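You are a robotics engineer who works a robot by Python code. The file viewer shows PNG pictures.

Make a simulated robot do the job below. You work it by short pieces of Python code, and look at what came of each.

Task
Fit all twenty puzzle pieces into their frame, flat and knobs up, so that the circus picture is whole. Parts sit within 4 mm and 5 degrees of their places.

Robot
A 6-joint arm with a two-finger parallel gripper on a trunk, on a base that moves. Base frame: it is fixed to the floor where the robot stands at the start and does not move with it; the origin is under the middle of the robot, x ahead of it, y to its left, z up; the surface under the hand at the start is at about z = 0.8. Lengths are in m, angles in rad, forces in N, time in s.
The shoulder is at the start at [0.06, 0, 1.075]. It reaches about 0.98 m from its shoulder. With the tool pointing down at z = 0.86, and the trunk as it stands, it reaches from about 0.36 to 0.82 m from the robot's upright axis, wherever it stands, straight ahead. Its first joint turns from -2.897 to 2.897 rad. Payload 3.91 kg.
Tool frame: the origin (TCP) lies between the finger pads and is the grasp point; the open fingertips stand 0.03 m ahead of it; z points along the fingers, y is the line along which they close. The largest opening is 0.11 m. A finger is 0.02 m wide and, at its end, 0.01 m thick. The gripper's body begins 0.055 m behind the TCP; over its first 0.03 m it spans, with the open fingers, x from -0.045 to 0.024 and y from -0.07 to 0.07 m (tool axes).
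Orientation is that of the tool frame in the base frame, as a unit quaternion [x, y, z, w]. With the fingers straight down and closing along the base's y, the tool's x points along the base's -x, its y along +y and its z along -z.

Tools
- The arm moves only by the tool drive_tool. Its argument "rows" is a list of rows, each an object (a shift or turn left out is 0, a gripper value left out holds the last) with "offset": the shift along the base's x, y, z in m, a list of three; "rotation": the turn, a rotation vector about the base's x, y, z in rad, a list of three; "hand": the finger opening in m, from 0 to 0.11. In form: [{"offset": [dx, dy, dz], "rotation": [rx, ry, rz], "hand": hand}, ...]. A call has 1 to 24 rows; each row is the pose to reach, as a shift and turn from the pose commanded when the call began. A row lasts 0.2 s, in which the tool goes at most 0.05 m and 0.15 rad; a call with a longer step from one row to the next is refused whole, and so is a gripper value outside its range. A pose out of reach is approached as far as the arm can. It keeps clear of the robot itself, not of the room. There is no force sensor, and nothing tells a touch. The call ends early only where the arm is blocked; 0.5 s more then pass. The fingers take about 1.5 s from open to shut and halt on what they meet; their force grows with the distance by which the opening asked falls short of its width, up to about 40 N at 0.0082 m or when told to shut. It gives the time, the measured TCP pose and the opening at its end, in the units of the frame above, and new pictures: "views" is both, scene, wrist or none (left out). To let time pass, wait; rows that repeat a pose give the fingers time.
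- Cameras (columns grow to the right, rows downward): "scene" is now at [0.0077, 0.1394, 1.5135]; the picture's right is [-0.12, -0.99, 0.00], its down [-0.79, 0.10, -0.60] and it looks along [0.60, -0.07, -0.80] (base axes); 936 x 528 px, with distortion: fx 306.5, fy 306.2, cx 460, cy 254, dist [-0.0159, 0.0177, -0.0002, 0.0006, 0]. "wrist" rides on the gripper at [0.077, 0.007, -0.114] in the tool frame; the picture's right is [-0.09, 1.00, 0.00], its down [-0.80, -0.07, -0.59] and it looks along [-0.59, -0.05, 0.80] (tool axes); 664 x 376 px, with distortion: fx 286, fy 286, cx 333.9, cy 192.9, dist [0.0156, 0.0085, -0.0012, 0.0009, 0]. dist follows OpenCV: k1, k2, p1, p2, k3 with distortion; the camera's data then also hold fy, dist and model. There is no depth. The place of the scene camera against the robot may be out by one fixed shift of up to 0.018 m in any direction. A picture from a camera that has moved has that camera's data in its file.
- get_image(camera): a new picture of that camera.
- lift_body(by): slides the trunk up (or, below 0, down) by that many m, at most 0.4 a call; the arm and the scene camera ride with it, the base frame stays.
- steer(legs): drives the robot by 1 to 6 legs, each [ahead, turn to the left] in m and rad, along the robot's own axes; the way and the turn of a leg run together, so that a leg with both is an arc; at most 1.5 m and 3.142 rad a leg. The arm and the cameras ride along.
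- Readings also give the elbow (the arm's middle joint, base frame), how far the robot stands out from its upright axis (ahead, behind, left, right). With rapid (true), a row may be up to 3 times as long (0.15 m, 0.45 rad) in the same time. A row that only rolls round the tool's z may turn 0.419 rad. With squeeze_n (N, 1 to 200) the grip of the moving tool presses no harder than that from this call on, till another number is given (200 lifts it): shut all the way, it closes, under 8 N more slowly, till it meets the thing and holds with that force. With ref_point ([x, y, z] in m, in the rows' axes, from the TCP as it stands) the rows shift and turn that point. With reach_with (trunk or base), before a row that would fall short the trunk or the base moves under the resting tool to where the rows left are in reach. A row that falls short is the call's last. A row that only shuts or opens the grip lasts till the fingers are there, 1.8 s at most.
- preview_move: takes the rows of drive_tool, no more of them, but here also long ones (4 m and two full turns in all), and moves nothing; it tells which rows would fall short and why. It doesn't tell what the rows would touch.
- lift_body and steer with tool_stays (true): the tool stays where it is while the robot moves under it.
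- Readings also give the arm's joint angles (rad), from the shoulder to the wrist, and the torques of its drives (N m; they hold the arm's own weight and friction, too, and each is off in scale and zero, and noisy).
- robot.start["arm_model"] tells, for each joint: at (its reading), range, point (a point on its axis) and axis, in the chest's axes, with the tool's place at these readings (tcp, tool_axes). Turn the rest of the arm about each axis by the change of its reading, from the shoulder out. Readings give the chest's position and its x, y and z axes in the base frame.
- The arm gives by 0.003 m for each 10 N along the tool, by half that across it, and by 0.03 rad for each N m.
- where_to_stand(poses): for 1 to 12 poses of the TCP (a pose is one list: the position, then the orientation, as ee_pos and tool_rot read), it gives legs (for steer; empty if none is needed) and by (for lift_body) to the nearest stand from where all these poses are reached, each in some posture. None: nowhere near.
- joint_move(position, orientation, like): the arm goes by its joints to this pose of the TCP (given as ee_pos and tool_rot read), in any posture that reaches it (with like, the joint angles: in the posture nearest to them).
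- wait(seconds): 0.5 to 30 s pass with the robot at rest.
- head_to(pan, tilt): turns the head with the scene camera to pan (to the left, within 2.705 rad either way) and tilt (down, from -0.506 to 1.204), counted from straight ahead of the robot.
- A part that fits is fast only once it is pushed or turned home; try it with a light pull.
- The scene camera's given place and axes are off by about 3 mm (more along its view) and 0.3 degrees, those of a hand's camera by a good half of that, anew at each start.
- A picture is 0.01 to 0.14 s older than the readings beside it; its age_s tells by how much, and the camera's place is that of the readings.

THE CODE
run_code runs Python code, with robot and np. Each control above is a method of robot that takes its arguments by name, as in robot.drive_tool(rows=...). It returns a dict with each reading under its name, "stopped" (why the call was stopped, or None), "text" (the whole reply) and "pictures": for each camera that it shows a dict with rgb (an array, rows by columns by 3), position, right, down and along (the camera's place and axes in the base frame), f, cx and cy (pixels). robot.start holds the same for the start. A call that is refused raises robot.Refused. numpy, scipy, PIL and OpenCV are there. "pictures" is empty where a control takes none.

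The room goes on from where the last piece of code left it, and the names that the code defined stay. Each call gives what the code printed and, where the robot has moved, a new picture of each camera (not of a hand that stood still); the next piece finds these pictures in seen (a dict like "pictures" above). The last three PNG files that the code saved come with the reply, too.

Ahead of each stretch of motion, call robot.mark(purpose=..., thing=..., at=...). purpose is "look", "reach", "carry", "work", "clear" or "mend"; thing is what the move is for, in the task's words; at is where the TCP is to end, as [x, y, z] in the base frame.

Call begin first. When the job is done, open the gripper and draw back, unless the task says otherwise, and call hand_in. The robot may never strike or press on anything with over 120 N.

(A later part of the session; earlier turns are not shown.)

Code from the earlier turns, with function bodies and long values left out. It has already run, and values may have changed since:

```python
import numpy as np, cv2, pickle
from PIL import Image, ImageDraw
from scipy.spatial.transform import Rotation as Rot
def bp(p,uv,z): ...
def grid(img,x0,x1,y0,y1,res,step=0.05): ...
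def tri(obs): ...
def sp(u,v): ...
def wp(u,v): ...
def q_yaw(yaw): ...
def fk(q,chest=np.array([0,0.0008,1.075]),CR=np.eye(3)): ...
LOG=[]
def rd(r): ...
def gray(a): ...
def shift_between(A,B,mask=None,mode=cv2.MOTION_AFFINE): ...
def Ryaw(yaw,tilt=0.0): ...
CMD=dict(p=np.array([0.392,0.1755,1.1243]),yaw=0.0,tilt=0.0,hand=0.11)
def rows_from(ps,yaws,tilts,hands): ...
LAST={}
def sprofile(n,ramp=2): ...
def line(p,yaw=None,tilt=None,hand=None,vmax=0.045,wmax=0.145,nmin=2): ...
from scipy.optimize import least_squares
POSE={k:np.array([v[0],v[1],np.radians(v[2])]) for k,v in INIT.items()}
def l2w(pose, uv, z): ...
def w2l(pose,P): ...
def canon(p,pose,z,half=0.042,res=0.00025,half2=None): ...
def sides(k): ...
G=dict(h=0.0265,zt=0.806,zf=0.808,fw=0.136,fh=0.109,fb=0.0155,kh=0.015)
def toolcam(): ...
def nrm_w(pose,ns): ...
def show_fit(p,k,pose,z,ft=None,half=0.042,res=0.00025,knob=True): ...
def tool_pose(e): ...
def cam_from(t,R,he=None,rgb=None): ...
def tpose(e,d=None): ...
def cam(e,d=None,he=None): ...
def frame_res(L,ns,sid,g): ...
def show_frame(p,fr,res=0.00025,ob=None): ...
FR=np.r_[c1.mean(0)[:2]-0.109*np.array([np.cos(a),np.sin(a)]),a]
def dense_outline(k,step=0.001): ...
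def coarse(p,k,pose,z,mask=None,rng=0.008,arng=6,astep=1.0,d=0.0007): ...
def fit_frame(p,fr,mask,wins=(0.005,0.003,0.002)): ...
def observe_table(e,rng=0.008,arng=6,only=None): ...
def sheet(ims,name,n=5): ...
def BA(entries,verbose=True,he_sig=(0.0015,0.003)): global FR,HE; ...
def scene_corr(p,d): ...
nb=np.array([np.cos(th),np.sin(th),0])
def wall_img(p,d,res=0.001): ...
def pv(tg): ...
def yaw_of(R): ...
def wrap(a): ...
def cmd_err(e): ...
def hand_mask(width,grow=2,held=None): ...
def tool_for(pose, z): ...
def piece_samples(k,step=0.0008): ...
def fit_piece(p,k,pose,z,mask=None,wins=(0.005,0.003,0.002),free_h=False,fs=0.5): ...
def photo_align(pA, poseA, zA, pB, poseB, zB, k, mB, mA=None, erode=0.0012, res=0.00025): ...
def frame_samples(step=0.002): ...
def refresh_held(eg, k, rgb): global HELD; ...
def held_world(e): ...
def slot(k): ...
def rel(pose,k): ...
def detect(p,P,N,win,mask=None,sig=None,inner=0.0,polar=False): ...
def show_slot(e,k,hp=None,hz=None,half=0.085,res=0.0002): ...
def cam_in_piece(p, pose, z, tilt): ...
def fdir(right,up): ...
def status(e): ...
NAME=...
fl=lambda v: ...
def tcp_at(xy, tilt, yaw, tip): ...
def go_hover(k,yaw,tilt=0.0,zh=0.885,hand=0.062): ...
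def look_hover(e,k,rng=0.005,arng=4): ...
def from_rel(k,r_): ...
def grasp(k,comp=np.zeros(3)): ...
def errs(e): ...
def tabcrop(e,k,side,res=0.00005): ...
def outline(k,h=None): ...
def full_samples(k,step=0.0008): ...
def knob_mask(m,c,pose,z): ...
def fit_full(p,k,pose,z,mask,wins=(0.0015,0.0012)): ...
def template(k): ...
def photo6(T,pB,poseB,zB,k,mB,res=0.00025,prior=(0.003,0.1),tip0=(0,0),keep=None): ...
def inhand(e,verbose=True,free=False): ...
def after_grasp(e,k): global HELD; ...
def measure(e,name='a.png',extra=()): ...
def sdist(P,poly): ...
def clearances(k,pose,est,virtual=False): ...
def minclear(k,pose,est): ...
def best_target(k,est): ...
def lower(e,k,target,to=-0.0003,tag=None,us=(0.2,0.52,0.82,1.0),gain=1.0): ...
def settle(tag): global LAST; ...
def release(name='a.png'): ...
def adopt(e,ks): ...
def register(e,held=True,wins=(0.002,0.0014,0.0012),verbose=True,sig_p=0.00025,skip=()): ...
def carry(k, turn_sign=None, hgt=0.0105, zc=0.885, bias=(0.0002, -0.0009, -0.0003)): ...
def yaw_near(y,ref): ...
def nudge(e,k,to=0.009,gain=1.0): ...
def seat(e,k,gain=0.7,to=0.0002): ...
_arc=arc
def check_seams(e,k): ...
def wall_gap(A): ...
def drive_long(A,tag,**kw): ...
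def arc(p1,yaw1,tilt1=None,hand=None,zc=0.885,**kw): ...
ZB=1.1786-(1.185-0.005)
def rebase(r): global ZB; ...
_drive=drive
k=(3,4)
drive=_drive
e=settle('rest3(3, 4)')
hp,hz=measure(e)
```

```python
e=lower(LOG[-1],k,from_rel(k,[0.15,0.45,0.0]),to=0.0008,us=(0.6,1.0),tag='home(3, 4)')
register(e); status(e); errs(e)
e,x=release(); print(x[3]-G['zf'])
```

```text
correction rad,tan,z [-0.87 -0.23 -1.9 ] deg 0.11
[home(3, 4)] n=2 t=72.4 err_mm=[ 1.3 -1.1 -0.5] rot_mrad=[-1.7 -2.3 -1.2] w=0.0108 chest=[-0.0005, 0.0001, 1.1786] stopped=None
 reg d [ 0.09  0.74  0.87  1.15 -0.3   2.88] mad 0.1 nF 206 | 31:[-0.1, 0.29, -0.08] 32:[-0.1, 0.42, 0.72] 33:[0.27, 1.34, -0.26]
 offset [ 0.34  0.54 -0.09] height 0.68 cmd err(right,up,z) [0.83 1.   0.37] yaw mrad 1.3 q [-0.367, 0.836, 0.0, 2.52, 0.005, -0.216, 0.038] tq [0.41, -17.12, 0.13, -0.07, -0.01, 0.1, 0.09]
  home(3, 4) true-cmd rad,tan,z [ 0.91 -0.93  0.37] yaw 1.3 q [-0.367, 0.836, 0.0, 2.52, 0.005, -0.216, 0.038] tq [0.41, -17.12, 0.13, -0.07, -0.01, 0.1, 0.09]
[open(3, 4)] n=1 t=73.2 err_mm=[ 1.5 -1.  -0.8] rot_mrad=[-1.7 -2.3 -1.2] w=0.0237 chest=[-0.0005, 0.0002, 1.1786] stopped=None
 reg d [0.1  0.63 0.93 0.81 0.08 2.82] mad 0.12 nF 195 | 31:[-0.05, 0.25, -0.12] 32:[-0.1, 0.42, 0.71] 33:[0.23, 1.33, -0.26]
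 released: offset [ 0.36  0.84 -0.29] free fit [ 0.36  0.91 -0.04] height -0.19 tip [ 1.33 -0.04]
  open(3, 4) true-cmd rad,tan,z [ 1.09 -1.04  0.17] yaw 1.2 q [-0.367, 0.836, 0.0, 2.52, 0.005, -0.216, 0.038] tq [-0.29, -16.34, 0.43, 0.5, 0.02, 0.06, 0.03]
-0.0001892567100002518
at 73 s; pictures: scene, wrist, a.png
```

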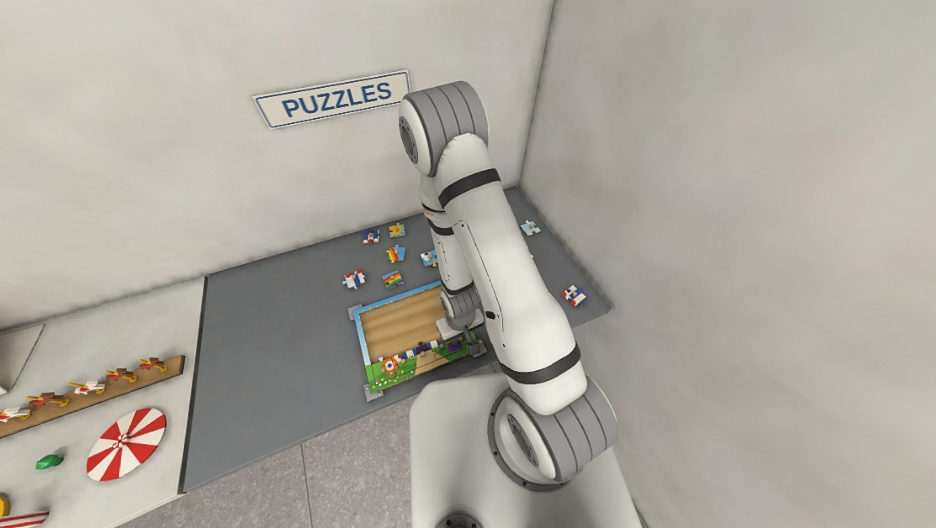

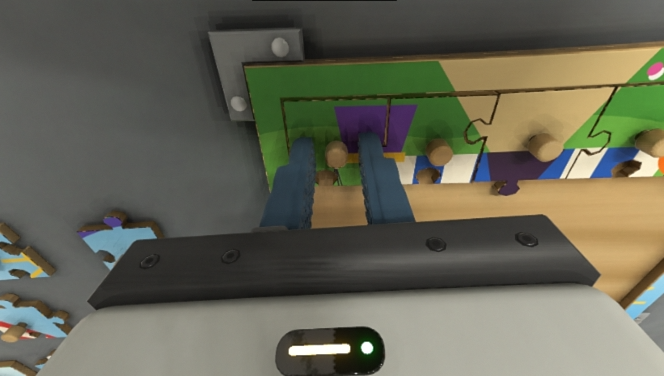

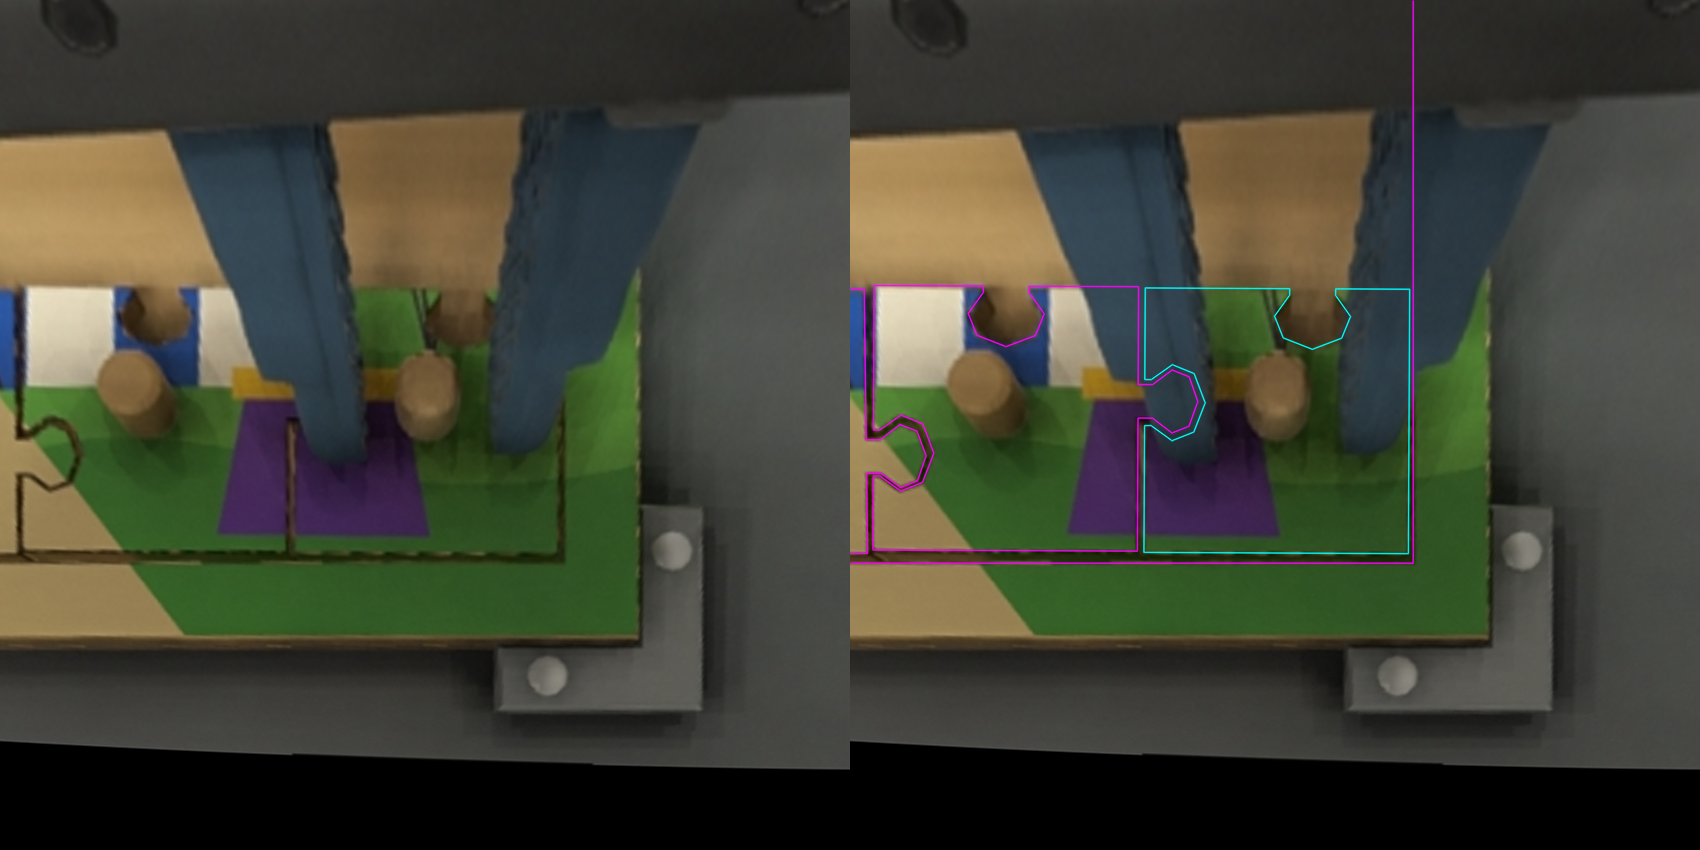

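```python
k=(2,2)
for yw in (11,8,5):
    y0=np.radians(yw); tl=np.radians(-12); g=tcp_at(POSE[k][:2],tl,y0,0.003); dy=wrap(FR[2]-POSE[k][2])%(2*np.pi)
    off=g-np.r_[POSE[k][:2],G['zt']]; s_=np.r_[slot(k)[:2],G['zf']]+Rot.from_euler('z',dy).apply(off)
    tg=[(*(CMD['p']+[0,0,0.03]),18,0),(0.5,0.22,0.885,14,0),(*(g+[0,0,0.045]),yw,-12),(*g,yw,-12),(*(g+[0,0,0.04]),yw,-12)]
    for u in np.linspace(0.1,1,10): tg.append((*((g+[0,0,0.04])*(1-u)+(s_+[0,0,0.036])*u),yw+np.degrees(dy)*u,-12))
    tg.append((*s_,yw+np.degrees(dy),-12))
    print(yw,np.degrees(dy),np.round(np.array(wall_gap(([g],[y0],[tl])))*1e3),pv(tg))
```

```text
11 195.43871581373824 [ 15. 539.] would fall short: row 15, 16 (row 15: joint 6 at its end (1 is at the shoulder); short by 0.002 m and 0.157 rad; the last pose is in reach with the trunk moved by -0.1 m; with reach_with the robot looks for a place from which the rows are in reach)
8 195.43871581373824 [ 11. 538.] would fall short: row 15, 16 (row 15: joint 6 at its end (1 is at the shoulder); short by 0.003 m and 0.157 rad; the last pose is in reach with the trunk moved by -0.05 m; with reach_with the robot looks for a place from which the rows are in reach)
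5 195.43871581373824 [  8. 537.] would fall short: row 15, 16 (row 15: joint 6 at its end (1 is at the shoulder); short by 0.002 m and 0.227 rad; another posture of the arm reaches the last pose; with reach_with the robot looks for a place from which the rows are in reach)
at 73 s; pictures: scene, wrist
```

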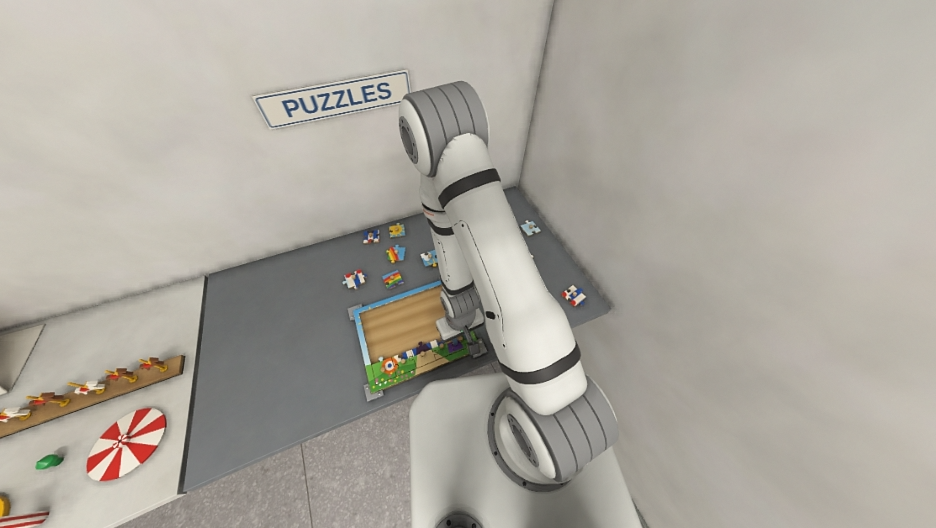

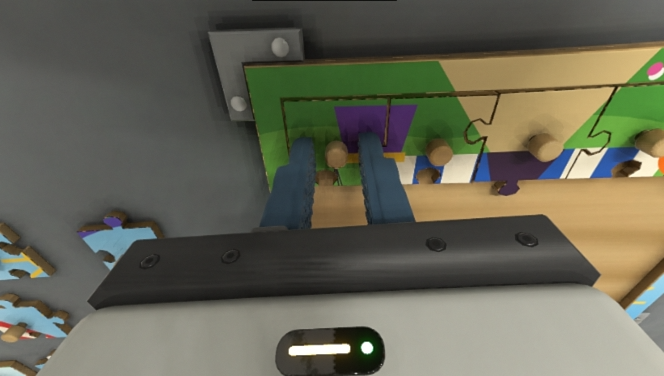

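```python
CH=np.array([-0.0004,0.0002,1.1786]); JI=[0,1,3,4,5,6]
def ik(p,R,q0):
    q=np.array(q0,float)
    def f(x):
        qq=np.zeros(7); qq[JI]=x; t,Rm,_=fk(qq,CH); return np.r_[t-p,0.3*(Rot.from_matrix(Rm)*R.inv()).as_rotvec(),1e-4*(x-q[JI])]
    s_=least_squares(f,q[JI]); qq=np.zeros(7); qq[JI]=s_.x; return qq,np.abs(s_.fun[:6]).max()
def trip(k,yw,tl,sign,tip=0.003):
    y0=np.radians(yw); tl=np.radians(tl); g=tcp_at(POSE[k][:2],tl,y0,tip); dy=wrap(FR[2]-POSE[k][2])
    if np.sign(dy)!=sign: dy+=sign*2*np.pi
    off=g-np.r_[POSE[k][:2],G['zt']]; s_=np.r_[slot(k)[:2],G['zf']]+Rot.from_euler('z',dy).apply(off)
    az=np.arctan2(g[1],g[0]-0.06); q=np.array([-az,1.2,0,1.0,0,0.8,az-y0]); Q=[]
    for u in np.linspace(0,1,9):
        q,er=ik((g+[0,0,0.04])*(1-u)+(s_+[0,0,0.036])*u,Ryaw(y0+dy*u,tl),q); Q.append(q)
    q,er=ik(s_,Ryaw(y0+dy,tl),q); Q.append(q); Q=np.array(Q)
    return round(wall_gap(([g],[y0],[tl]))[0]*1e3),np.round(Q[-2:,4:],2).tolist(),round(abs(Q[:,6]).max(),3),round(abs(Q[:,5]).min(),2)
for tl in(-12,-16,-20):
    for yw,sg in((5,1),(0,1),(-5,1),(-10,1),(30,-1),(35,-1),(40,-1),(45,-1)): print((2,2),tl,yw,sg,trip((2,2),yw,tl,sg))
for tl in(0,-5,-8):
    for yw,sg in((15,1),(10,1)): print((0,0),tl,yw,sg,trip((0,0),yw,tl,sg))
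```

```text
(2, 2) -12 5 1 (8, [[0.15, 0.38, -3.02], [0.18, 0.31, -3.05]], np.float64(3.054), np.float64(0.31))
(2, 2) -12 0 1 (2, [[0.19, 0.37, -2.99], [0.23, 0.31, -3.03]], np.float64(3.03), np.float64(0.31))
(2, 2) -12 -5 1 (-3, [[0.24, 0.36, -2.96], [0.29, 0.3, -3.01]], np.float64(3.008), np.float64(0.3))
(2, 2) -12 -10 1 (-8, [[0.29, 0.36, -2.92], [0.35, 0.29, -2.99]], np.float64(2.989), np.float64(0.29))
(2, 2) -12 30 -1 (3, [[-0.07, 0.38, 3.09], [-0.08, 0.32, 3.1]], np.float64(3.099), np.float64(0.32))
(2, 2) -12 35 -1 (-2, [[-0.11, 0.38, 3.05], [-0.13, 0.31, 3.07]], np.float64(3.074), np.float64(0.31))
(2, 2) -12 40 -1 (-7, [[-0.16, 0.37, 3.02], [-0.19, 0.31, 3.05]], np.float64(3.049), np.float64(0.31))
(2, 2) -12 45 -1 (-12, [[-0.2, 0.37, 2.98], [-0.24, 0.31, 3.03]], np.float64(3.026), np.float64(0.31))
(2, 2) -16 5 1 (14, [[0.15, 0.47, -3.03], [0.17, 0.41, -3.06]], np.float64(3.057), np.float64(0.4))
(2, 2) -16 0 1 (8, [[0.2, 0.47, -3.0], [0.23, 0.41, -3.03]], np.float64(3.035), np.float64(0.38))
(2, 2) -16 -5 1 (3, [[0.25, 0.46, -2.97], [0.28, 0.4, -3.01]], np.float64(3.014), np.float64(0.36))
(2, 2) -16 -10 1 (-2, [[0.3, 0.45, -2.95], [0.34, 0.39, -3.0]], np.float64(2.996), np.float64(0.33))
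(2, 2) -16 30 -1 (9, [[-0.07, 0.48, 3.09], [-0.08, 0.42, 3.1]], np.float64(3.101), np.float64(0.42))
(2, 2) -16 35 -1 (4, [[-0.11, 0.48, 3.06], [-0.13, 0.41, 3.08]], np.float64(3.077), np.float64(0.41))
(2, 2) -16 40 -1 (-2, [[-0.16, 0.47, 3.03], [-0.18, 0.41, 3.05]], np.float64(3.053), np.float64(0.41))
(2, 2) -16 45 -1 (-6, [[-0.21, 0.47, 3.0], [-0.24, 0.4, 3.03]], np.float64(3.031), np.float64(0.4))
(2, 2) -20 5 1 (21, [[0.15, 0.57, -3.04], [0.17, 0.51, -3.06]], np.float64(3.061), np.float64(0.32))
(2, 2) -20 0 1 (15, [[0.2, 0.56, -3.01], [0.22, 0.5, -3.04]], np.float64(3.039), np.float64(0.29))
(2, 2) -20 -5 1 (9, [[0.25, 0.55, -2.99], [0.28, 0.49, -3.02]], np.float64(3.019), np.float64(0.26))
(2, 2) -20 -10 1 (4, [[0.3, 0.54, -2.96], [0.33, 0.48, -3.0]], np.float64(3.002), np.float64(0.24))
(2, 2) -20 30 -1 (15, [[-0.07, 0.58, 3.09], [-0.08, 0.52, 3.1]], np.float64(3.103), np.float64(0.4))
(2, 2) -20 35 -1 (10, [[-0.12, 0.57, 3.07], [-0.13, 0.51, 3.08]], np.float64(3.079), np.float64(0.38))
(2, 2) -20 40 -1 (4, [[-0.16, 0.57, 3.04], [-0.18, 0.51, 3.06]], np.float64(3.057), np.float64(0.36))
(2, 2) -20 45 -1 (-1, [[-0.21, 0.56, 3.01], [-0.23, 0.5, 3.04]], np.float64(3.035), np.float64(0.33))
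(0, 0) 0 15 1 (0, [[0.0, 0.39, -2.8], [0.0, 0.34, -2.8]], np.float64(2.797), np.float64(0.34))
(0, 0) 0 10 1 (0, [[0.0, 0.39, -2.71], [0.0, 0.34, -2.71]], np.float64(2.709), np.float64(0.34))
(0, 0) -5 15 1 (17, [[0.06, 0.52, -2.86], [0.06, 0.46, -2.87]], np.float64(2.868), np.float64(0.46))
(0, 0) -5 10 1 (11, [[0.07, 0.51, -2.79], [0.08, 0.46, -2.8]], np.float64(2.798), np.float64(0.46))
(0, 0) -8 15 1 (21, [[0.08, 0.59, -2.89], [0.09, 0.54, -2.89]], np.float64(2.894), np.float64(0.54))
(0, 0) -8 10 1 (15, [[0.1, 0.59, -2.82], [0.11, 0.54, -2.83]], np.float64(2.831), np.float64(0.54))
at 73 s; pictures: none, as the robot has not moved
```

```python
for zc_ in (1.075,1.03):
    CH=np.array([-0.0004,0.0002,zc_])
    for tl in(-8,-12,-16,-20):
        for yw,sg in((11,1),(8,1),(5,1),(2,1),(-2,1)): print(zc_,tl,yw,sg,trip((2,2),yw,tl,sg))
print([ (e_['tag'],e_['r'].get('stands out'),e_['r']['ee_pos']) for e_ in LOG if e_['tag'] in('start','hover(3, 2)','grasp(3, 2)','hover(3, 3)','hover(3, 4)','grasp(3, 4)','way1')])
```

```text
1.075 -8 11 1 (9, [[0.05, 0.52, -3.01], [0.06, 0.43, -3.02]], np.float64(3.02), np.float64(0.43))
1.075 -8 8 1 (5, [[0.06, 0.52, -2.97], [0.08, 0.43, -2.99]], np.float64(2.987), np.float64(0.43))
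1.075 -8 5 1 (2, [[0.08, 0.52, -2.94], [0.09, 0.43, -2.95]], np.float64(2.954), np.float64(0.43))
1.075 -8 2 1 (-2, [[0.09, 0.51, -2.9], [0.11, 0.42, -2.92]], np.float64(2.921), np.float64(0.42))
1.075 -8 -2 1 (-6, [[0.11, 0.51, -2.85], [0.13, 0.42, -2.88]], np.float64(2.877), np.float64(0.42))
1.075 -12 11 1 (15, [[0.06, 0.61, -3.03], [0.07, 0.52, -3.04]], np.float64(3.036), np.float64(0.52))
1.075 -12 8 1 (11, [[0.08, 0.61, -2.99], [0.09, 0.52, -3.01]], np.float64(3.008), np.float64(0.52))
1.075 -12 5 1 (8, [[0.1, 0.61, -2.96], [0.11, 0.52, -2.98]], np.float64(2.979), np.float64(0.52))
1.075 -12 2 1 (4, [[0.11, 0.6, -2.93], [0.13, 0.52, -2.95]], np.float64(2.951), np.float64(0.52))
1.075 -12 -2 1 (0, [[0.13, 0.6, -2.89], [0.15, 0.51, -2.91]], np.float64(2.913), np.float64(0.51))
1.075 -16 11 1 (21, [[0.07, 0.7, -3.04], [0.08, 0.62, -3.05]], np.float64(3.048), np.float64(0.57))
1.075 -16 8 1 (18, [[0.09, 0.7, -3.01], [0.1, 0.61, -3.02]], np.float64(3.022), np.float64(0.55))
1.075 -16 5 1 (14, [[0.11, 0.69, -2.98], [0.12, 0.61, -3.0]], np.float64(2.997), np.float64(0.54))
1.075 -16 2 1 (11, [[0.13, 0.69, -2.95], [0.14, 0.61, -2.97]], np.float64(2.972), np.float64(0.53))
1.075 -16 -2 1 (6, [[0.15, 0.68, -2.92], [0.17, 0.6, -2.94]], np.float64(2.939), np.float64(0.52))
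1.075 -20 11 1 (28, [[0.08, 0.78, -3.05], [0.08, 0.71, -3.06]], np.float64(3.056), np.float64(0.49))
1.075 -20 8 1 (24, [[0.1, 0.78, -3.02], [0.11, 0.7, -3.03]], np.float64(3.033), np.float64(0.47))
1.075 -20 5 1 (21, [[0.12, 0.78, -3.0], [0.13, 0.7, -3.01]], np.float64(3.011), np.float64(0.46))
1.075 -20 2 1 (17, [[0.14, 0.77, -2.97], [0.15, 0.69, -2.99]], np.float64(2.988), np.float64(0.44))
1.075 -20 -2 1 (12, [[0.17, 0.77, -2.94], [0.18, 0.69, -2.96]], np.float64(2.958), np.float64(0.42))
1.03 -8 11 1 (9, [[0.04, 0.64, -3.0], [0.05, 0.54, -3.01]], np.float64(3.007), np.float64(0.54))
1.03 -8 8 1 (5, [[0.05, 0.64, -2.96], [0.06, 0.54, -2.97]], np.float64(2.97), np.float64(0.54))
1.03 -8 5 1 (2, [[0.06, 0.64, -2.92], [0.07, 0.54, -2.93]], np.float64(2.933), np.float64(0.54))
1.03 -8 2 1 (-2, [[0.07, 0.64, -2.88], [0.09, 0.54, -2.9]], np.float64(2.897), np.float64(0.54))
1.03 -8 -2 1 (-6, [[0.09, 0.63, -2.83], [0.1, 0.53, -2.85]], np.float64(2.848), np.float64(0.53))
1.03 -12 11 1 (15, [[0.05, 0.73, -3.01], [0.06, 0.63, -3.02]], np.float64(3.023), np.float64(0.63))
1.03 -12 8 1 (11, [[0.07, 0.72, -2.98], [0.08, 0.63, -2.99]], np.float64(2.991), np.float64(0.63))
1.03 -12 5 1 (8, [[0.08, 0.72, -2.95], [0.09, 0.63, -2.96]], np.float64(2.959), np.float64(0.63))
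1.03 -12 2 1 (4, [[0.1, 0.72, -2.91], [0.11, 0.63, -2.93]], np.float64(2.927), np.float64(0.63))
1.03 -12 -2 1 (0, [[0.12, 0.71, -2.87], [0.13, 0.62, -2.88]], np.float64(2.884), np.float64(0.62))
1.03 -16 11 1 (21, [[0.06, 0.81, -3.03], [0.07, 0.72, -3.04]], np.float64(3.035), np.float64(0.64))
1.03 -16 8 1 (18, [[0.08, 0.81, -3.0], [0.09, 0.72, -3.01]], np.float64(3.007), np.float64(0.63))
1.03 -16 5 1 (14, [[0.1, 0.8, -2.96], [0.11, 0.71, -2.98]], np.float64(2.978), np.float64(0.62))
1.03 -16 2 1 (11, [[0.11, 0.8, -2.93], [0.12, 0.71, -2.95]], np.float64(2.949), np.float64(0.61))
1.03 -16 -2 1 (6, [[0.14, 0.79, -2.89], [0.15, 0.71, -2.91]], np.float64(2.911), np.float64(0.59))
1.03 -20 11 1 (28, [[0.07, 0.89, -3.04], [0.07, 0.81, -3.04]], np.float64(3.045), np.float64(0.57))
1.03 -20 8 1 (24, [[0.09, 0.89, -3.01], [0.1, 0.8, -3.02]], np.float64(3.019), np.float64(0.55))
1.03 -20 5 1 (21, [[0.11, 0.88, -2.98], [0.12, 0.8, -2.99]], np.float64(2.993), np.float64(0.53))
1.03 -20 2 1 (17, [[0.13, 0.88, -2.95], [0.14, 0.79, -2.97]], np.float64(2.967), np.float64(0.52))
1.03 -20 -2 1 (12, [[0.15, 0.87, -2.91], [0.16, 0.79, -2.93]], np.float64(2.932), np.float64(0.5))
[('start', [0.447, 0.26, 0.263, 0.263], [0.3919, 0.1756, 1.1244]), ('way1', [0.461, 0.26, 0.263, 0.263], [0.4051, 0.0296, 1.03]), ('hover(3, 2)', [0.804, 0.26, 0.263, 0.263], [0.7519, 0.1253, 0.8864]), ('grasp(3, 2)', [0.802, 0.26, 0.263, 0.263], [0.7498, 0.1276, 0.8402]), ('hover(3, 3)', [0.853, 0.26, 0.263, 0.263], [0.811, -0.1306, 0.8851]), ('hover(3, 4)', [0.583, 0.26, 0.263, 0.306], [0.5237, -0.2495, 0.8893]), ('grasp(3, 4)', [0.582, 0.26, 0.263, 0.308], [0.5237, -0.2524, 0.8381])]
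at 73 s; pictures: none, as the robot has not moved
```

```python
k=(2,2); y0=np.radians(2); tl=np.radians(-16)
g=tcp_at(POSE[k][:2],tl,y0,0.003); h=g+[0,0,0.047]-nb*0.014
robot.mark(purpose='reach',thing=NAME[k],at=fl(g))
e=drive_long(arc(h,y0,tl,0.062,place=False,zc=0.888),tag='pre(2, 2)',views=None)
print(LAST['stands out'],LAST['ee_pos'])
before=np.array(LAST['ee_pos'])
r=robot.lift_body(by=-0.105,tool_stays=True); print(r['text'])
e=settle('hover(2, 2)'); print(np.array(LAST['ee_pos'])-before)
sheet(look_hover(e,k,rng=0.007,arng=6),'b.png'); check_seams(e,k)
```

```text
wall gaps mm 25 394
[pre(2, 2)] n=15 t=76.7 err_mm=[ 2.2 -0.3  1.9] rot_mrad=[ 0.4 -1.7  5.5] w=0.0617 chest=[-0.0004, 0.0002, 1.1786] stopped=None
[0.743, 0.26, 0.417, 0.263] [0.7159, 0.3599, 0.8907]
time: 78.9
ee_pos: [0.7158, 0.3607, 0.8905]
tool_rot: [-0.02, 0.99, 0.003, 0.14]
width: 0.0617
joint angles: [-0.538, 1.023, 0.0, 1.094, -0.188, 0.785, 0.616]
joint torques: [-0.08, -27.32, 0.25, -9.57, -0.11, -0.2, 0.1]
elbow: [0.3707, 0.1846, 1.2501]
trunk travel left (down, up): [-0.497, 0.113]
robot x, y, heading: [-0.0001, -0.0022, -0.004]
stands out: [0.743, 0.26, 0.416, 0.263]
chest position: [0.0004, 0.0004, 1.0717]
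chest axes: [[1.0, 0.0, -0.0002], [0.0, 1.0, 0.0], [0.0002, 0.0, 1.0]]
head pan, tilt: [-0.126, 0.927]
[hover(2, 2)] t=79.4 err_mm=[ 1.7 -0.   1.4] rot_mrad=[ 0.4 -1.7  5.5]
[-0.0005  0.0003 -0.0005]
  hover(2, 2) (0, 0) [749.8 275.8] 185.8 mad 0.1 [63, 25, 22, 63] sc 80 ppm 1.36
  hover(2, 2) (2, 2) [734.7 365.5] 182.1 mad 0.09 [41, 42, 40, 38] sc 57 ppm 1.45
 seams (model, seen) [(-3.5, -3.5), (0.0, 0.0), (3.5, 3.5), (-3.5, -3.5)]
at 79 s; pictures: scene, wrist, b.png
```

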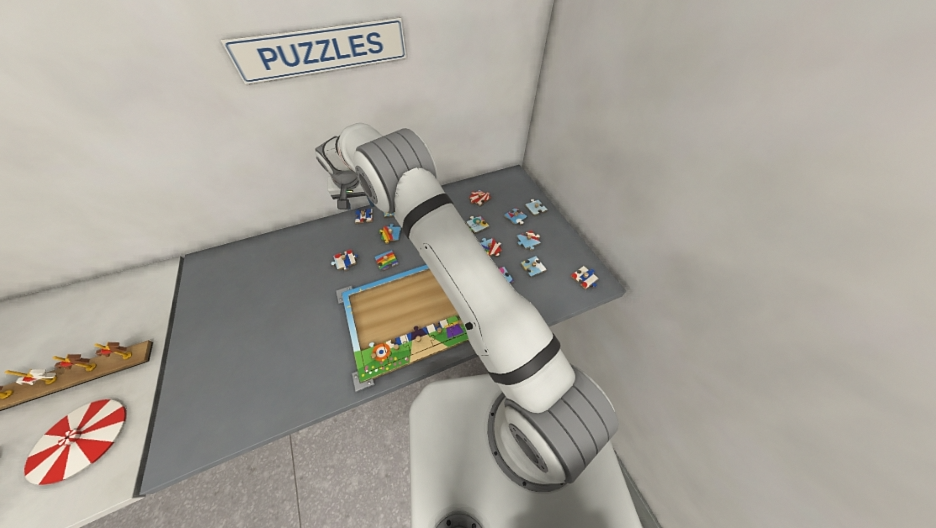

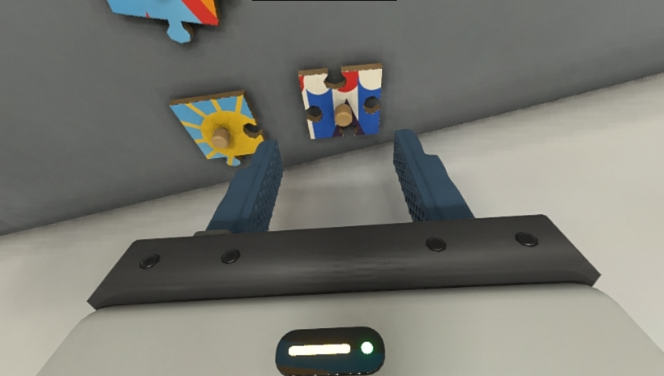

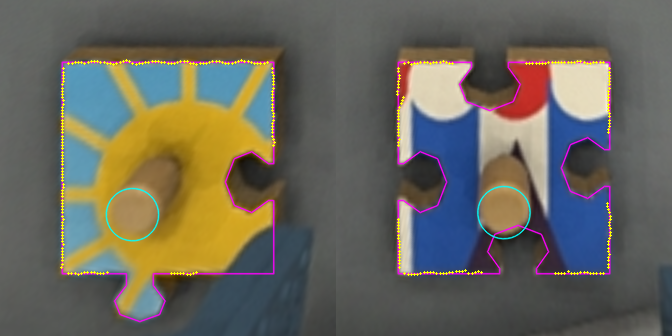

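```python
adopt(e,[(2,2),(0,0)])
print(trip((2,2),2,-16,1)) if False else None
TIP=0.0025; e=grasp(k); TIP=0.004
im=after_grasp(e,k); errs(e); print(LAST['stands out'])
Image.fromarray(im).resize((672,672)).save('a.png')
p1,dy=tool_for(slot(k),G['zf']+0.0105); dy%=2*np.pi
A=arc(p1,yaw_of(HELD['R'])+dy); print(len(A[0]),np.degrees(A[1][-1]),wall_gap(A))
idx=list(range(0,len(A[0]),2))+[len(A[0])-1]
print(pv([(*A[0][i],np.degrees(A[1][i]),-16) for i in idx]+[(*(p1-[0,0,0.012]),np.degrees(A[1][-1])+1.0,-16)]))
```

```text
[grasp(2, 2)] n=6 t=82.1 err_mm=[2.2 0.4 1.9] rot_mrad=[-1.4  4.2  3.3] w=0.0105 chest=[0.0004, 0.0004, 1.0718] stopped=None
 in tool (free) [ 5.1  -0.43 35.58] dyaw -0.16 tip [0.41 0.49] sd [0.11 0.04 0.14] [0.16 0.22 0.3 ]
 in tool [ 5.07 -0.4  35.54] dyaw -0.01 tip [0.2  0.16] sd [0.1  0.03 0.13] [0.13 0.16 0.18]
 grasp: width 0.0105 moved [-0.34 -0.05] -0.21 z-zt 0.52
  grasp(2, 2) true-cmd rad,tan,z [ 2.   -0.52  1.5 ] yaw 2.4 q [-0.536, 1.141, 0.0, 0.986, -0.188, 0.78, 0.616] tq [-0.54, -28.99, 0.36, -9.1, -0.18, -0.28, 0.07]
[0.757, 0.26, 0.422, 0.263]
27 195.64921454307694 (np.float64(0.010632586229562091), np.float64(0.4488350403786216))
would fall short: row 13, 14, 15, 16 (row 13: joint 4 at its end (1 is at the shoulder); short by 0.014 m and 3.526 rad; another posture of the arm reaches the last pose; with reach_with the robot looks for a place from which the rows are in reach)
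at 82 s; pictures: scene, wrist, a.png
```

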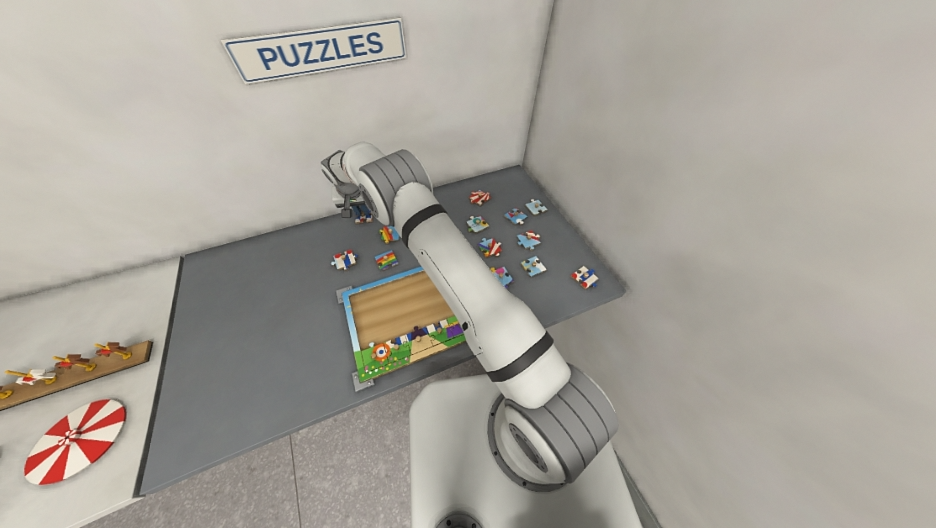

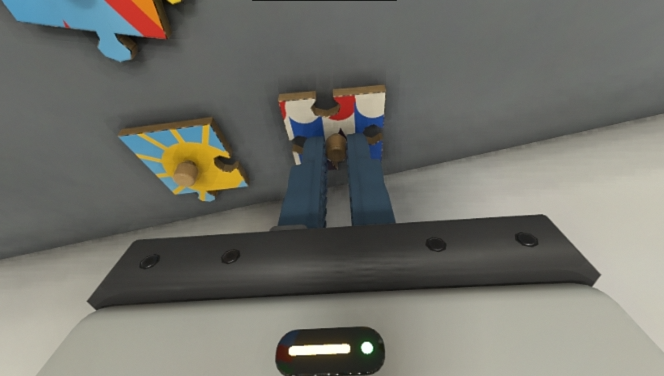

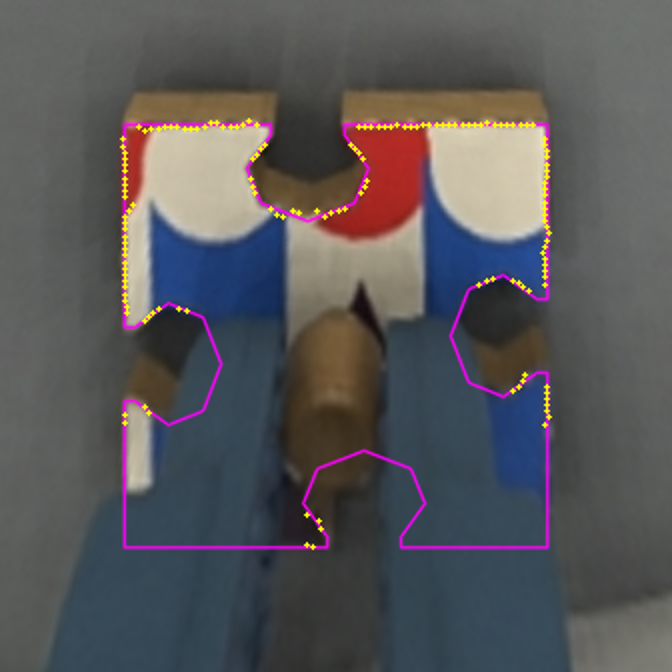

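```python
def rows_from(ps,yaws,tilts,hands):
    R0=Ryaw(CMD['yaw'],CMD['tilt']); rows=[]; prev=np.zeros(3)
    for p,y,t,h in zip(ps,yaws,tilts,hands):
        rv=(Ryaw(y,t)*R0.inv()).as_rotvec(); a=np.linalg.norm(rv)
        if a>1.5:
            alt=rv*(a-2*np.pi)/a
            if np.linalg.norm(alt-prev)<np.linalg.norm(rv-prev): rv=alt
        prev=rv
        rows.append({'offset':[float(v) for v in (np.array(p)-CMD['p'])],'rotation':[float(v) for v in rv],'hand':float(h)})
    return rows
for extra in (0.5,1.5,2.5):
    print(extra,pv([(*A[0][i],np.degrees(A[1][i]),-16) for i in idx]+[(*(p1-[0,0,0.012]),np.degrees(A[1][-1])+extra,-16)]))
CH=np.array(LAST['chest position']); q=np.array(LAST['joint angles'])
for p_,y_,t_ in zip(*A[:3]):
    q,er=ik(p_,Ryaw(y_,t_),q); print(np.round(p_,3),round(np.degrees(y_)),np.round(q,2))
```

```text
0.5 every row is in reach
1.5 every row is in reach
2.5 every row is in reach
[0.727 0.365 0.855] 2 [-0.54  1.11  0.    1.01 -0.19  0.78  0.61]
[0.725 0.364 0.873] 7 [-0.53  1.07  0.    1.05 -0.16  0.77  0.5 ]
[0.71  0.358 0.885] 16 [-0.52  1.    0.    1.15 -0.1   0.72  0.32]
[0.692 0.352 0.885] 24 [-0.52  0.95  0.    1.26 -0.05  0.65  0.13]
[0.675 0.345 0.885] 32 [-0.51  0.91  0.    1.35  0.03  0.6  -0.07]
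[0.658 0.338 0.885] 40 [-0.5   0.87  0.    1.43  0.1   0.57 -0.28]
[0.641 0.332 0.885] 48 [-0.49  0.84  0.    1.5   0.19  0.55 -0.5 ]
[0.624 0.325 0.885] 57 [-0.48  0.81  0.    1.56  0.26  0.54 -0.72]
[0.606 0.319 0.885] 65 [-0.47  0.78  0.    1.62  0.33  0.54 -0.93]
[0.589 0.312 0.885] 73 [-0.47  0.76  0.    1.67  0.39  0.55 -1.13]
[0.572 0.305 0.885] 81 [-0.46  0.74  0.    1.71  0.43  0.57 -1.31]
[0.555 0.299 0.885] 90 [-0.46  0.72  0.    1.76  0.46  0.59 -1.48]
[0.538 0.292 0.885] 98 [-0.45  0.7   0.    1.8   0.47  0.61 -1.64]
[0.52  0.285 0.885] 106 [-0.45  0.68  0.    1.83  0.48  0.63 -1.79]
[0.503 0.279 0.885] 114 [-0.45  0.66  0.    1.87  0.47  0.65 -1.92]
[0.486 0.272 0.885] 122 [-0.46  0.65  0.    1.91  0.46  0.67 -2.05]
[0.469 0.265 0.885] 131 [-0.46  0.63  0.    1.94  0.43  0.69 -2.17]
[0.452 0.259 0.885] 139 [-0.47  0.61  0.    1.98  0.41  0.7  -2.29]
[0.434 0.252 0.885] 147 [-0.48  0.6   0.    2.01  0.38  0.71 -2.39]
[0.417 0.245 0.885] 155 [-0.5   0.58  0.    2.05  0.34  0.71 -2.5 ]
[0.4   0.239 0.885] 164 [-0.51  0.56  0.    2.09  0.31  0.71 -2.6 ]
[0.383 0.232 0.885] 172 [-0.53  0.54  0.    2.13  0.27  0.71 -2.69]
[0.366 0.226 0.885] 180 [-0.56  0.52  0.    2.17  0.23  0.7  -2.78]
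[0.353 0.221 0.881] 188 [-0.58  0.52  0.    2.2   0.19  0.68 -2.87]
[0.349 0.219 0.871] 194 [-0.6   0.54  0.    2.21  0.15  0.66 -2.93]
[0.348 0.219 0.862] 196 [-0.6   0.56  0.    2.21  0.15  0.64 -2.95]
[0.348 0.219 0.857] 196 [-0.6   0.57  0.    2.21  0.15  0.63 -2.95]
at 82 s; pictures: scene, wrist
```

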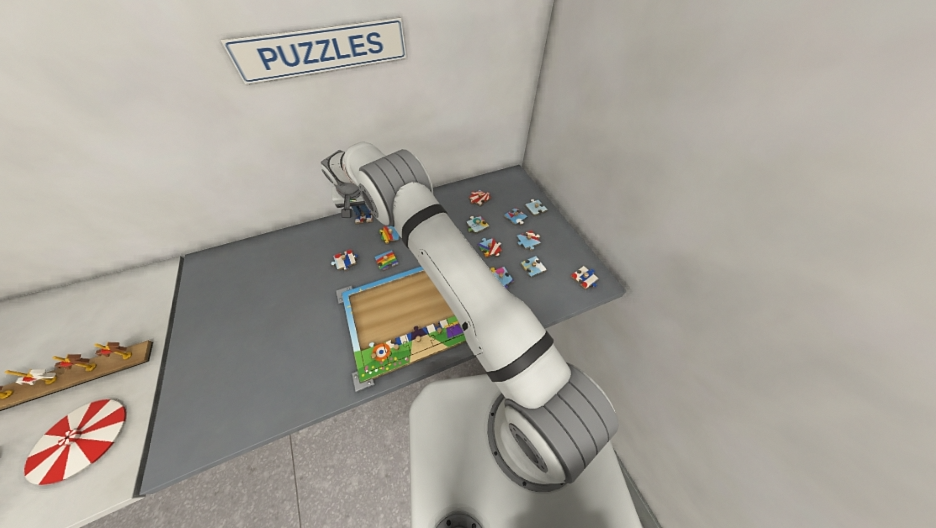

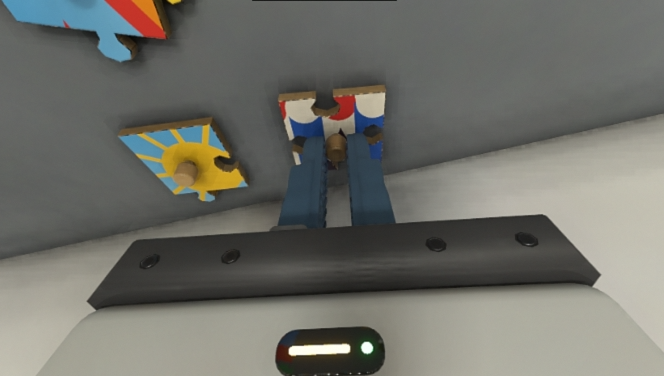

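```python
def _dl(A,tag,**kw):
    n=len(A[0])
    if n<=24: return drive(*A,tag=tag,**kw)
    c=max(2,n-24)
    drive(*[a[:c] for a in A],tag=tag+'-1',views=None); return drive(*[a[c:] for a in A],tag=tag,**kw)
def arc(p1,yaw1,tilt1=None,hand=None,zc=0.885,**kw):
    t0=CMD['tilt']; t1=t0 if tilt1 is None else tilt1
    A=list(_arc(p1,yaw1,t0,hand,zc,rmin=0.33,**dict(kw,wmax=0.147 if t1==t0 else 0.138))); n=len(A[0])
    if t1!=t0:
        out=np.interp(np.arange(n),[0,n*0.7],[1,0]); inn=np.interp(np.arange(n),[n*0.3,n-2],[0,1]); A[2]=list(t0*out+t1*inn)
    return A
e=carry(k,turn_sign=1,bias=(0.0003,-0.0005,0.0003)); hp,hz=measure(e); print(minclear(k,hp,e['reg']['est']))
```

```text
wall gaps mm 11 449
[over(2, 2)-1] n=3 t=83.2 err_mm=[2.2 1.6 2.1] rot_mrad=[-3.8 -0.8  1.3] w=0.0105 chest=[0.0006, 0.0007, 1.0717] stopped=None
[over(2, 2)] n=24 t=88.2 err_mm=[ 1.4 -0.1  3.4] rot_mrad=[-0.4  2.2  0.3] w=0.0105 chest=[0.0004, 0.0006, 1.0718] stopped=None
[rest(2, 2)] t=88.7 err_mm=[ 1.5 -0.2  3.6] rot_mrad=[-1.8  0.   2.6]
 in tool (free) [ 5.08 -0.35 35.77] dyaw 0.33 tip [-0.03  0.37] sd [0.23 0.07 0.27] [0.27 0.4  0.35]
 in tool [ 4.96 -0.36 35.94] dyaw 0.33 tip [0.   0.07] sd [0.19 0.06 0.24] [0.2  0.2  0.19]
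 reg d [ 0.76 -0.64 -0.23  0.03  2.41  1.14] mad 0.18 nF 371 | 30:[-0.23, 0.11, -0.3] 31:[0.03, 0.11, -0.13] 33:[-0.07, 1.06, -0.34] 34:[0.42, 0.64, -0.47]
 offset [1.58 1.16 0.53] height 13.03 cmd err(right,up,z) [1.78 2.02 3.15] yaw mrad 3.5 q [-0.597, 0.569, 0.0, 2.204, 0.148, 0.641, -2.95] tq [-0.18, -16.62, 0.23, -5.06, 0.13, 0.29, 0.05]
  rest(2, 2) true-cmd rad,tan,z [ 1.21 -2.4   3.15] yaw 3.5 q [-0.597, 0.569, 0.0, 2.204, 0.148, 0.641, -2.95] tq [-0.18, -16.62, 0.23, -5.06, 0.13, 0.29, 0.05]
{'(3, 2)': -1.17}
at 89 s; pictures: scene, wrist, a.png
```

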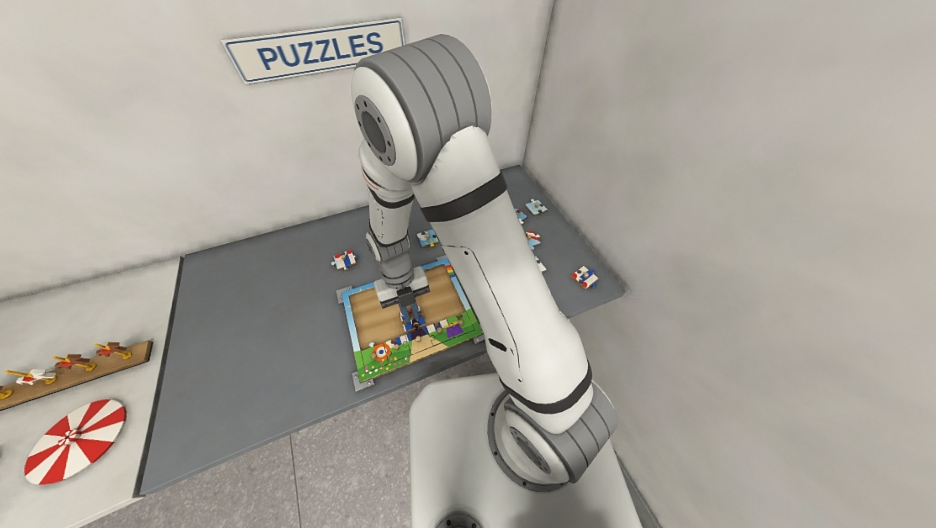

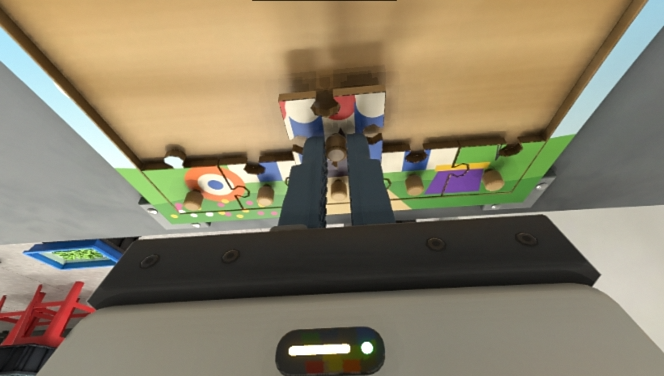

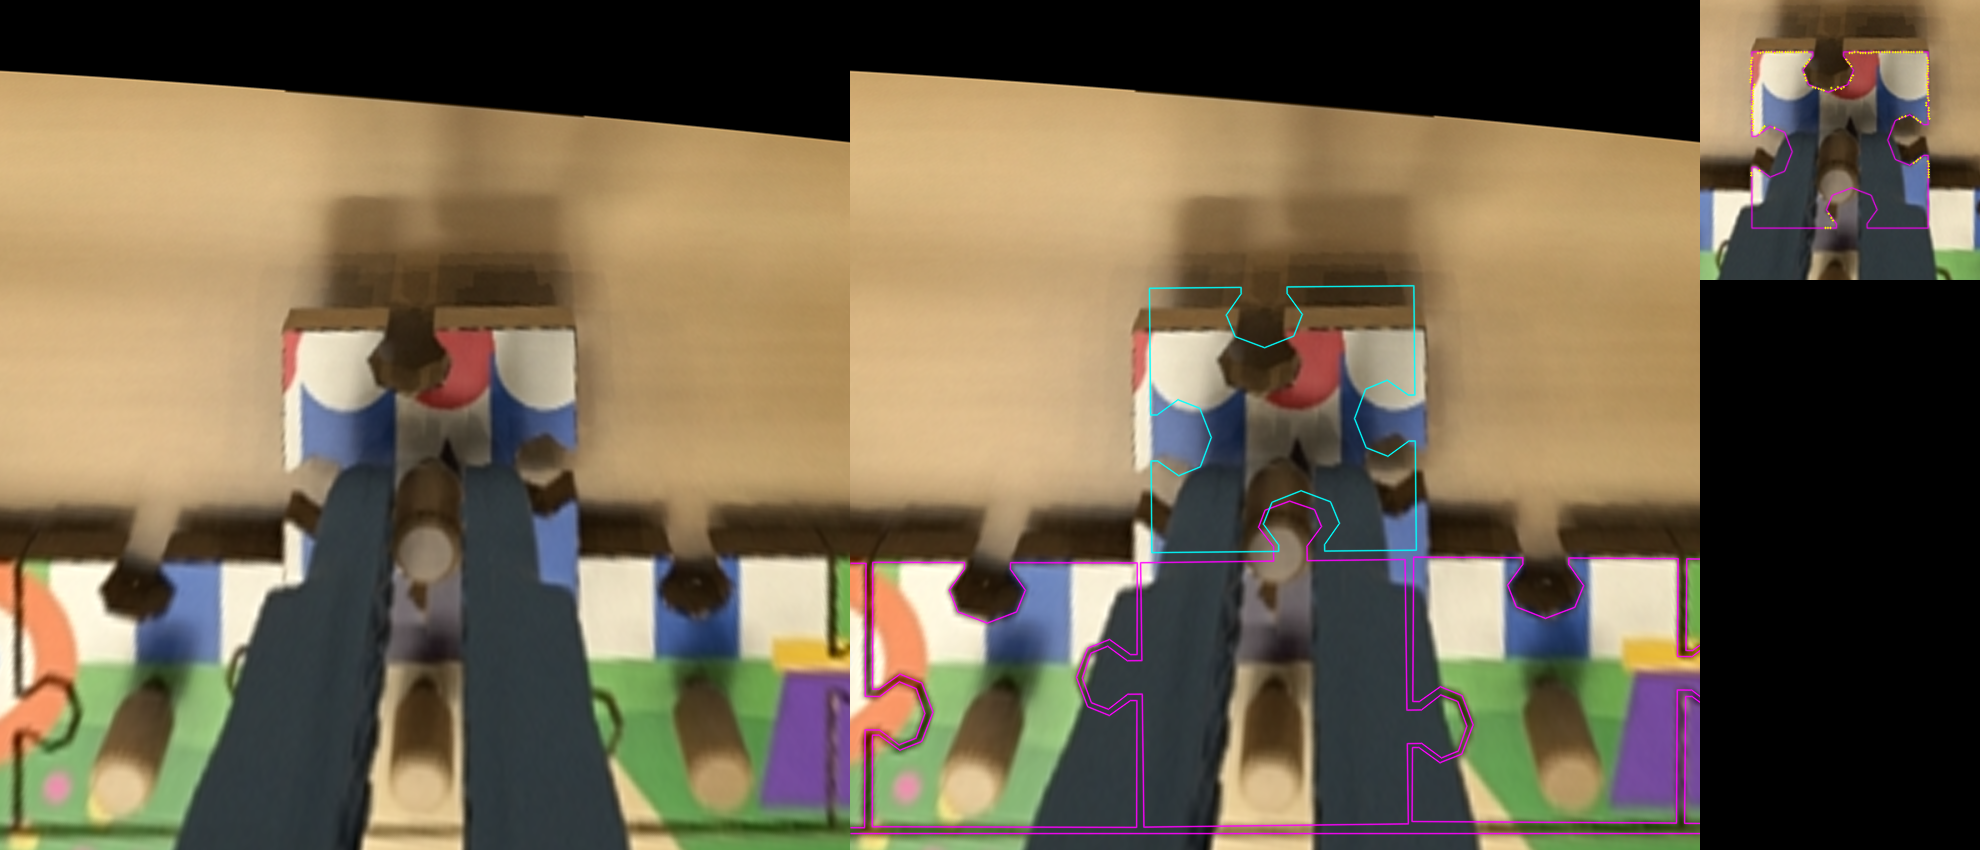

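```python
CMD['p']=CMD['p']+[0.0016,0.0005,0.0025]; LOG[-1]['cmd']=dict(CMD)
inhand(HELD['eg']); p_g=np.r_[HELD['pose'],HELD['z']]
e=nudge(LOG[-1],k,to=0.0092); hp,hz=measure(e); print(minclear(k,hp,e['reg']['est']))
p_n=np.r_[HELD['pose'],HELD['z']]; pm=0.6*p_g+0.4*p_n; HELD.update(pose=pm[:3],z=pm[3]); hp,hz=status(e); print(minclear(k,hp,e['reg']['est']))
```

```text
in tool [ 5.07 -0.4  35.54] dyaw -0.32 tip [0.19 0.17] sd [0.1  0.04 0.13] [0.13 0.16 0.19]
 target [-0.21  0.28 -0.  ] {'(3, 2)': 0.73}
 correction rad,tan,z [-0.38  2.01 -4.18] deg -0.21
[near(2, 2)] n=2 t=89.6 err_mm=[ 0.3 -0.9 -1.7] rot_mrad=[-1.8  0.   6.4] w=0.0105 chest=[0.0003, 0.0005, 1.0718] stopped=None
[rest2(2, 2)] t=90.1 err_mm=[ 0.4 -1.  -1.6] rot_mrad=[-1.8  0.   6.4]
 in tool (free) [ 4.94 -0.44 36.1 ] dyaw 0.12 tip [0.21 0.24] sd [0.24 0.07 0.28] [0.28 0.4  0.41]
 in tool [ 4.89 -0.43 36.13] dyaw 0.23 tip [0.03 0.04] sd [0.19 0.06 0.24] [0.2 0.2 0.2]
 reg d [ 1.11  0.34  0.64 -0.2   1.57  2.25] mad 0.19 nF 291 | 30:[-0.21, 0.14, -0.24] 31:[0.02, 0.19, -0.15] 33:[-0.05, 1.15, -0.29] 34:[0.41, 0.85, -0.41]
 offset [-0.4   0.92  0.44] height 6.78 cmd err(right,up,z) [ 1.68  1.34 -1.25] yaw mrad 7.2 q [-0.6, 0.583, 0.0, 2.203, 0.152, 0.627, -2.95] tq [0.11, -17.64, -0.01, -4.46, 0.01, 0.34, 0.07]
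  rest2(2, 2) true-cmd rad,tan,z [ 0.61 -2.06 -1.25] yaw 7.2 q [-0.6, 0.583, 0.0, 2.203, 0.152, 0.627, -2.95] tq [0.11, -17.64, -0.01, -4.46, 0.01, 0.34, 0.07]
{'(3, 2)': 0.59}
 offset [-0.38  1.12  0.3 ] height 7.09 cmd err(right,up,z) [ 1.68  1.34 -1.25] yaw mrad 7.2 q [-0.6, 0.583, 0.0, 2.203, 0.152, 0.627, -2.95] tq [0.11, -17.64, -0.01, -4.46, 0.01, 0.34, 0.07]
{'(3, 2)': 0.5}
at 90 s; pictures: scene, wrist, a.png
```

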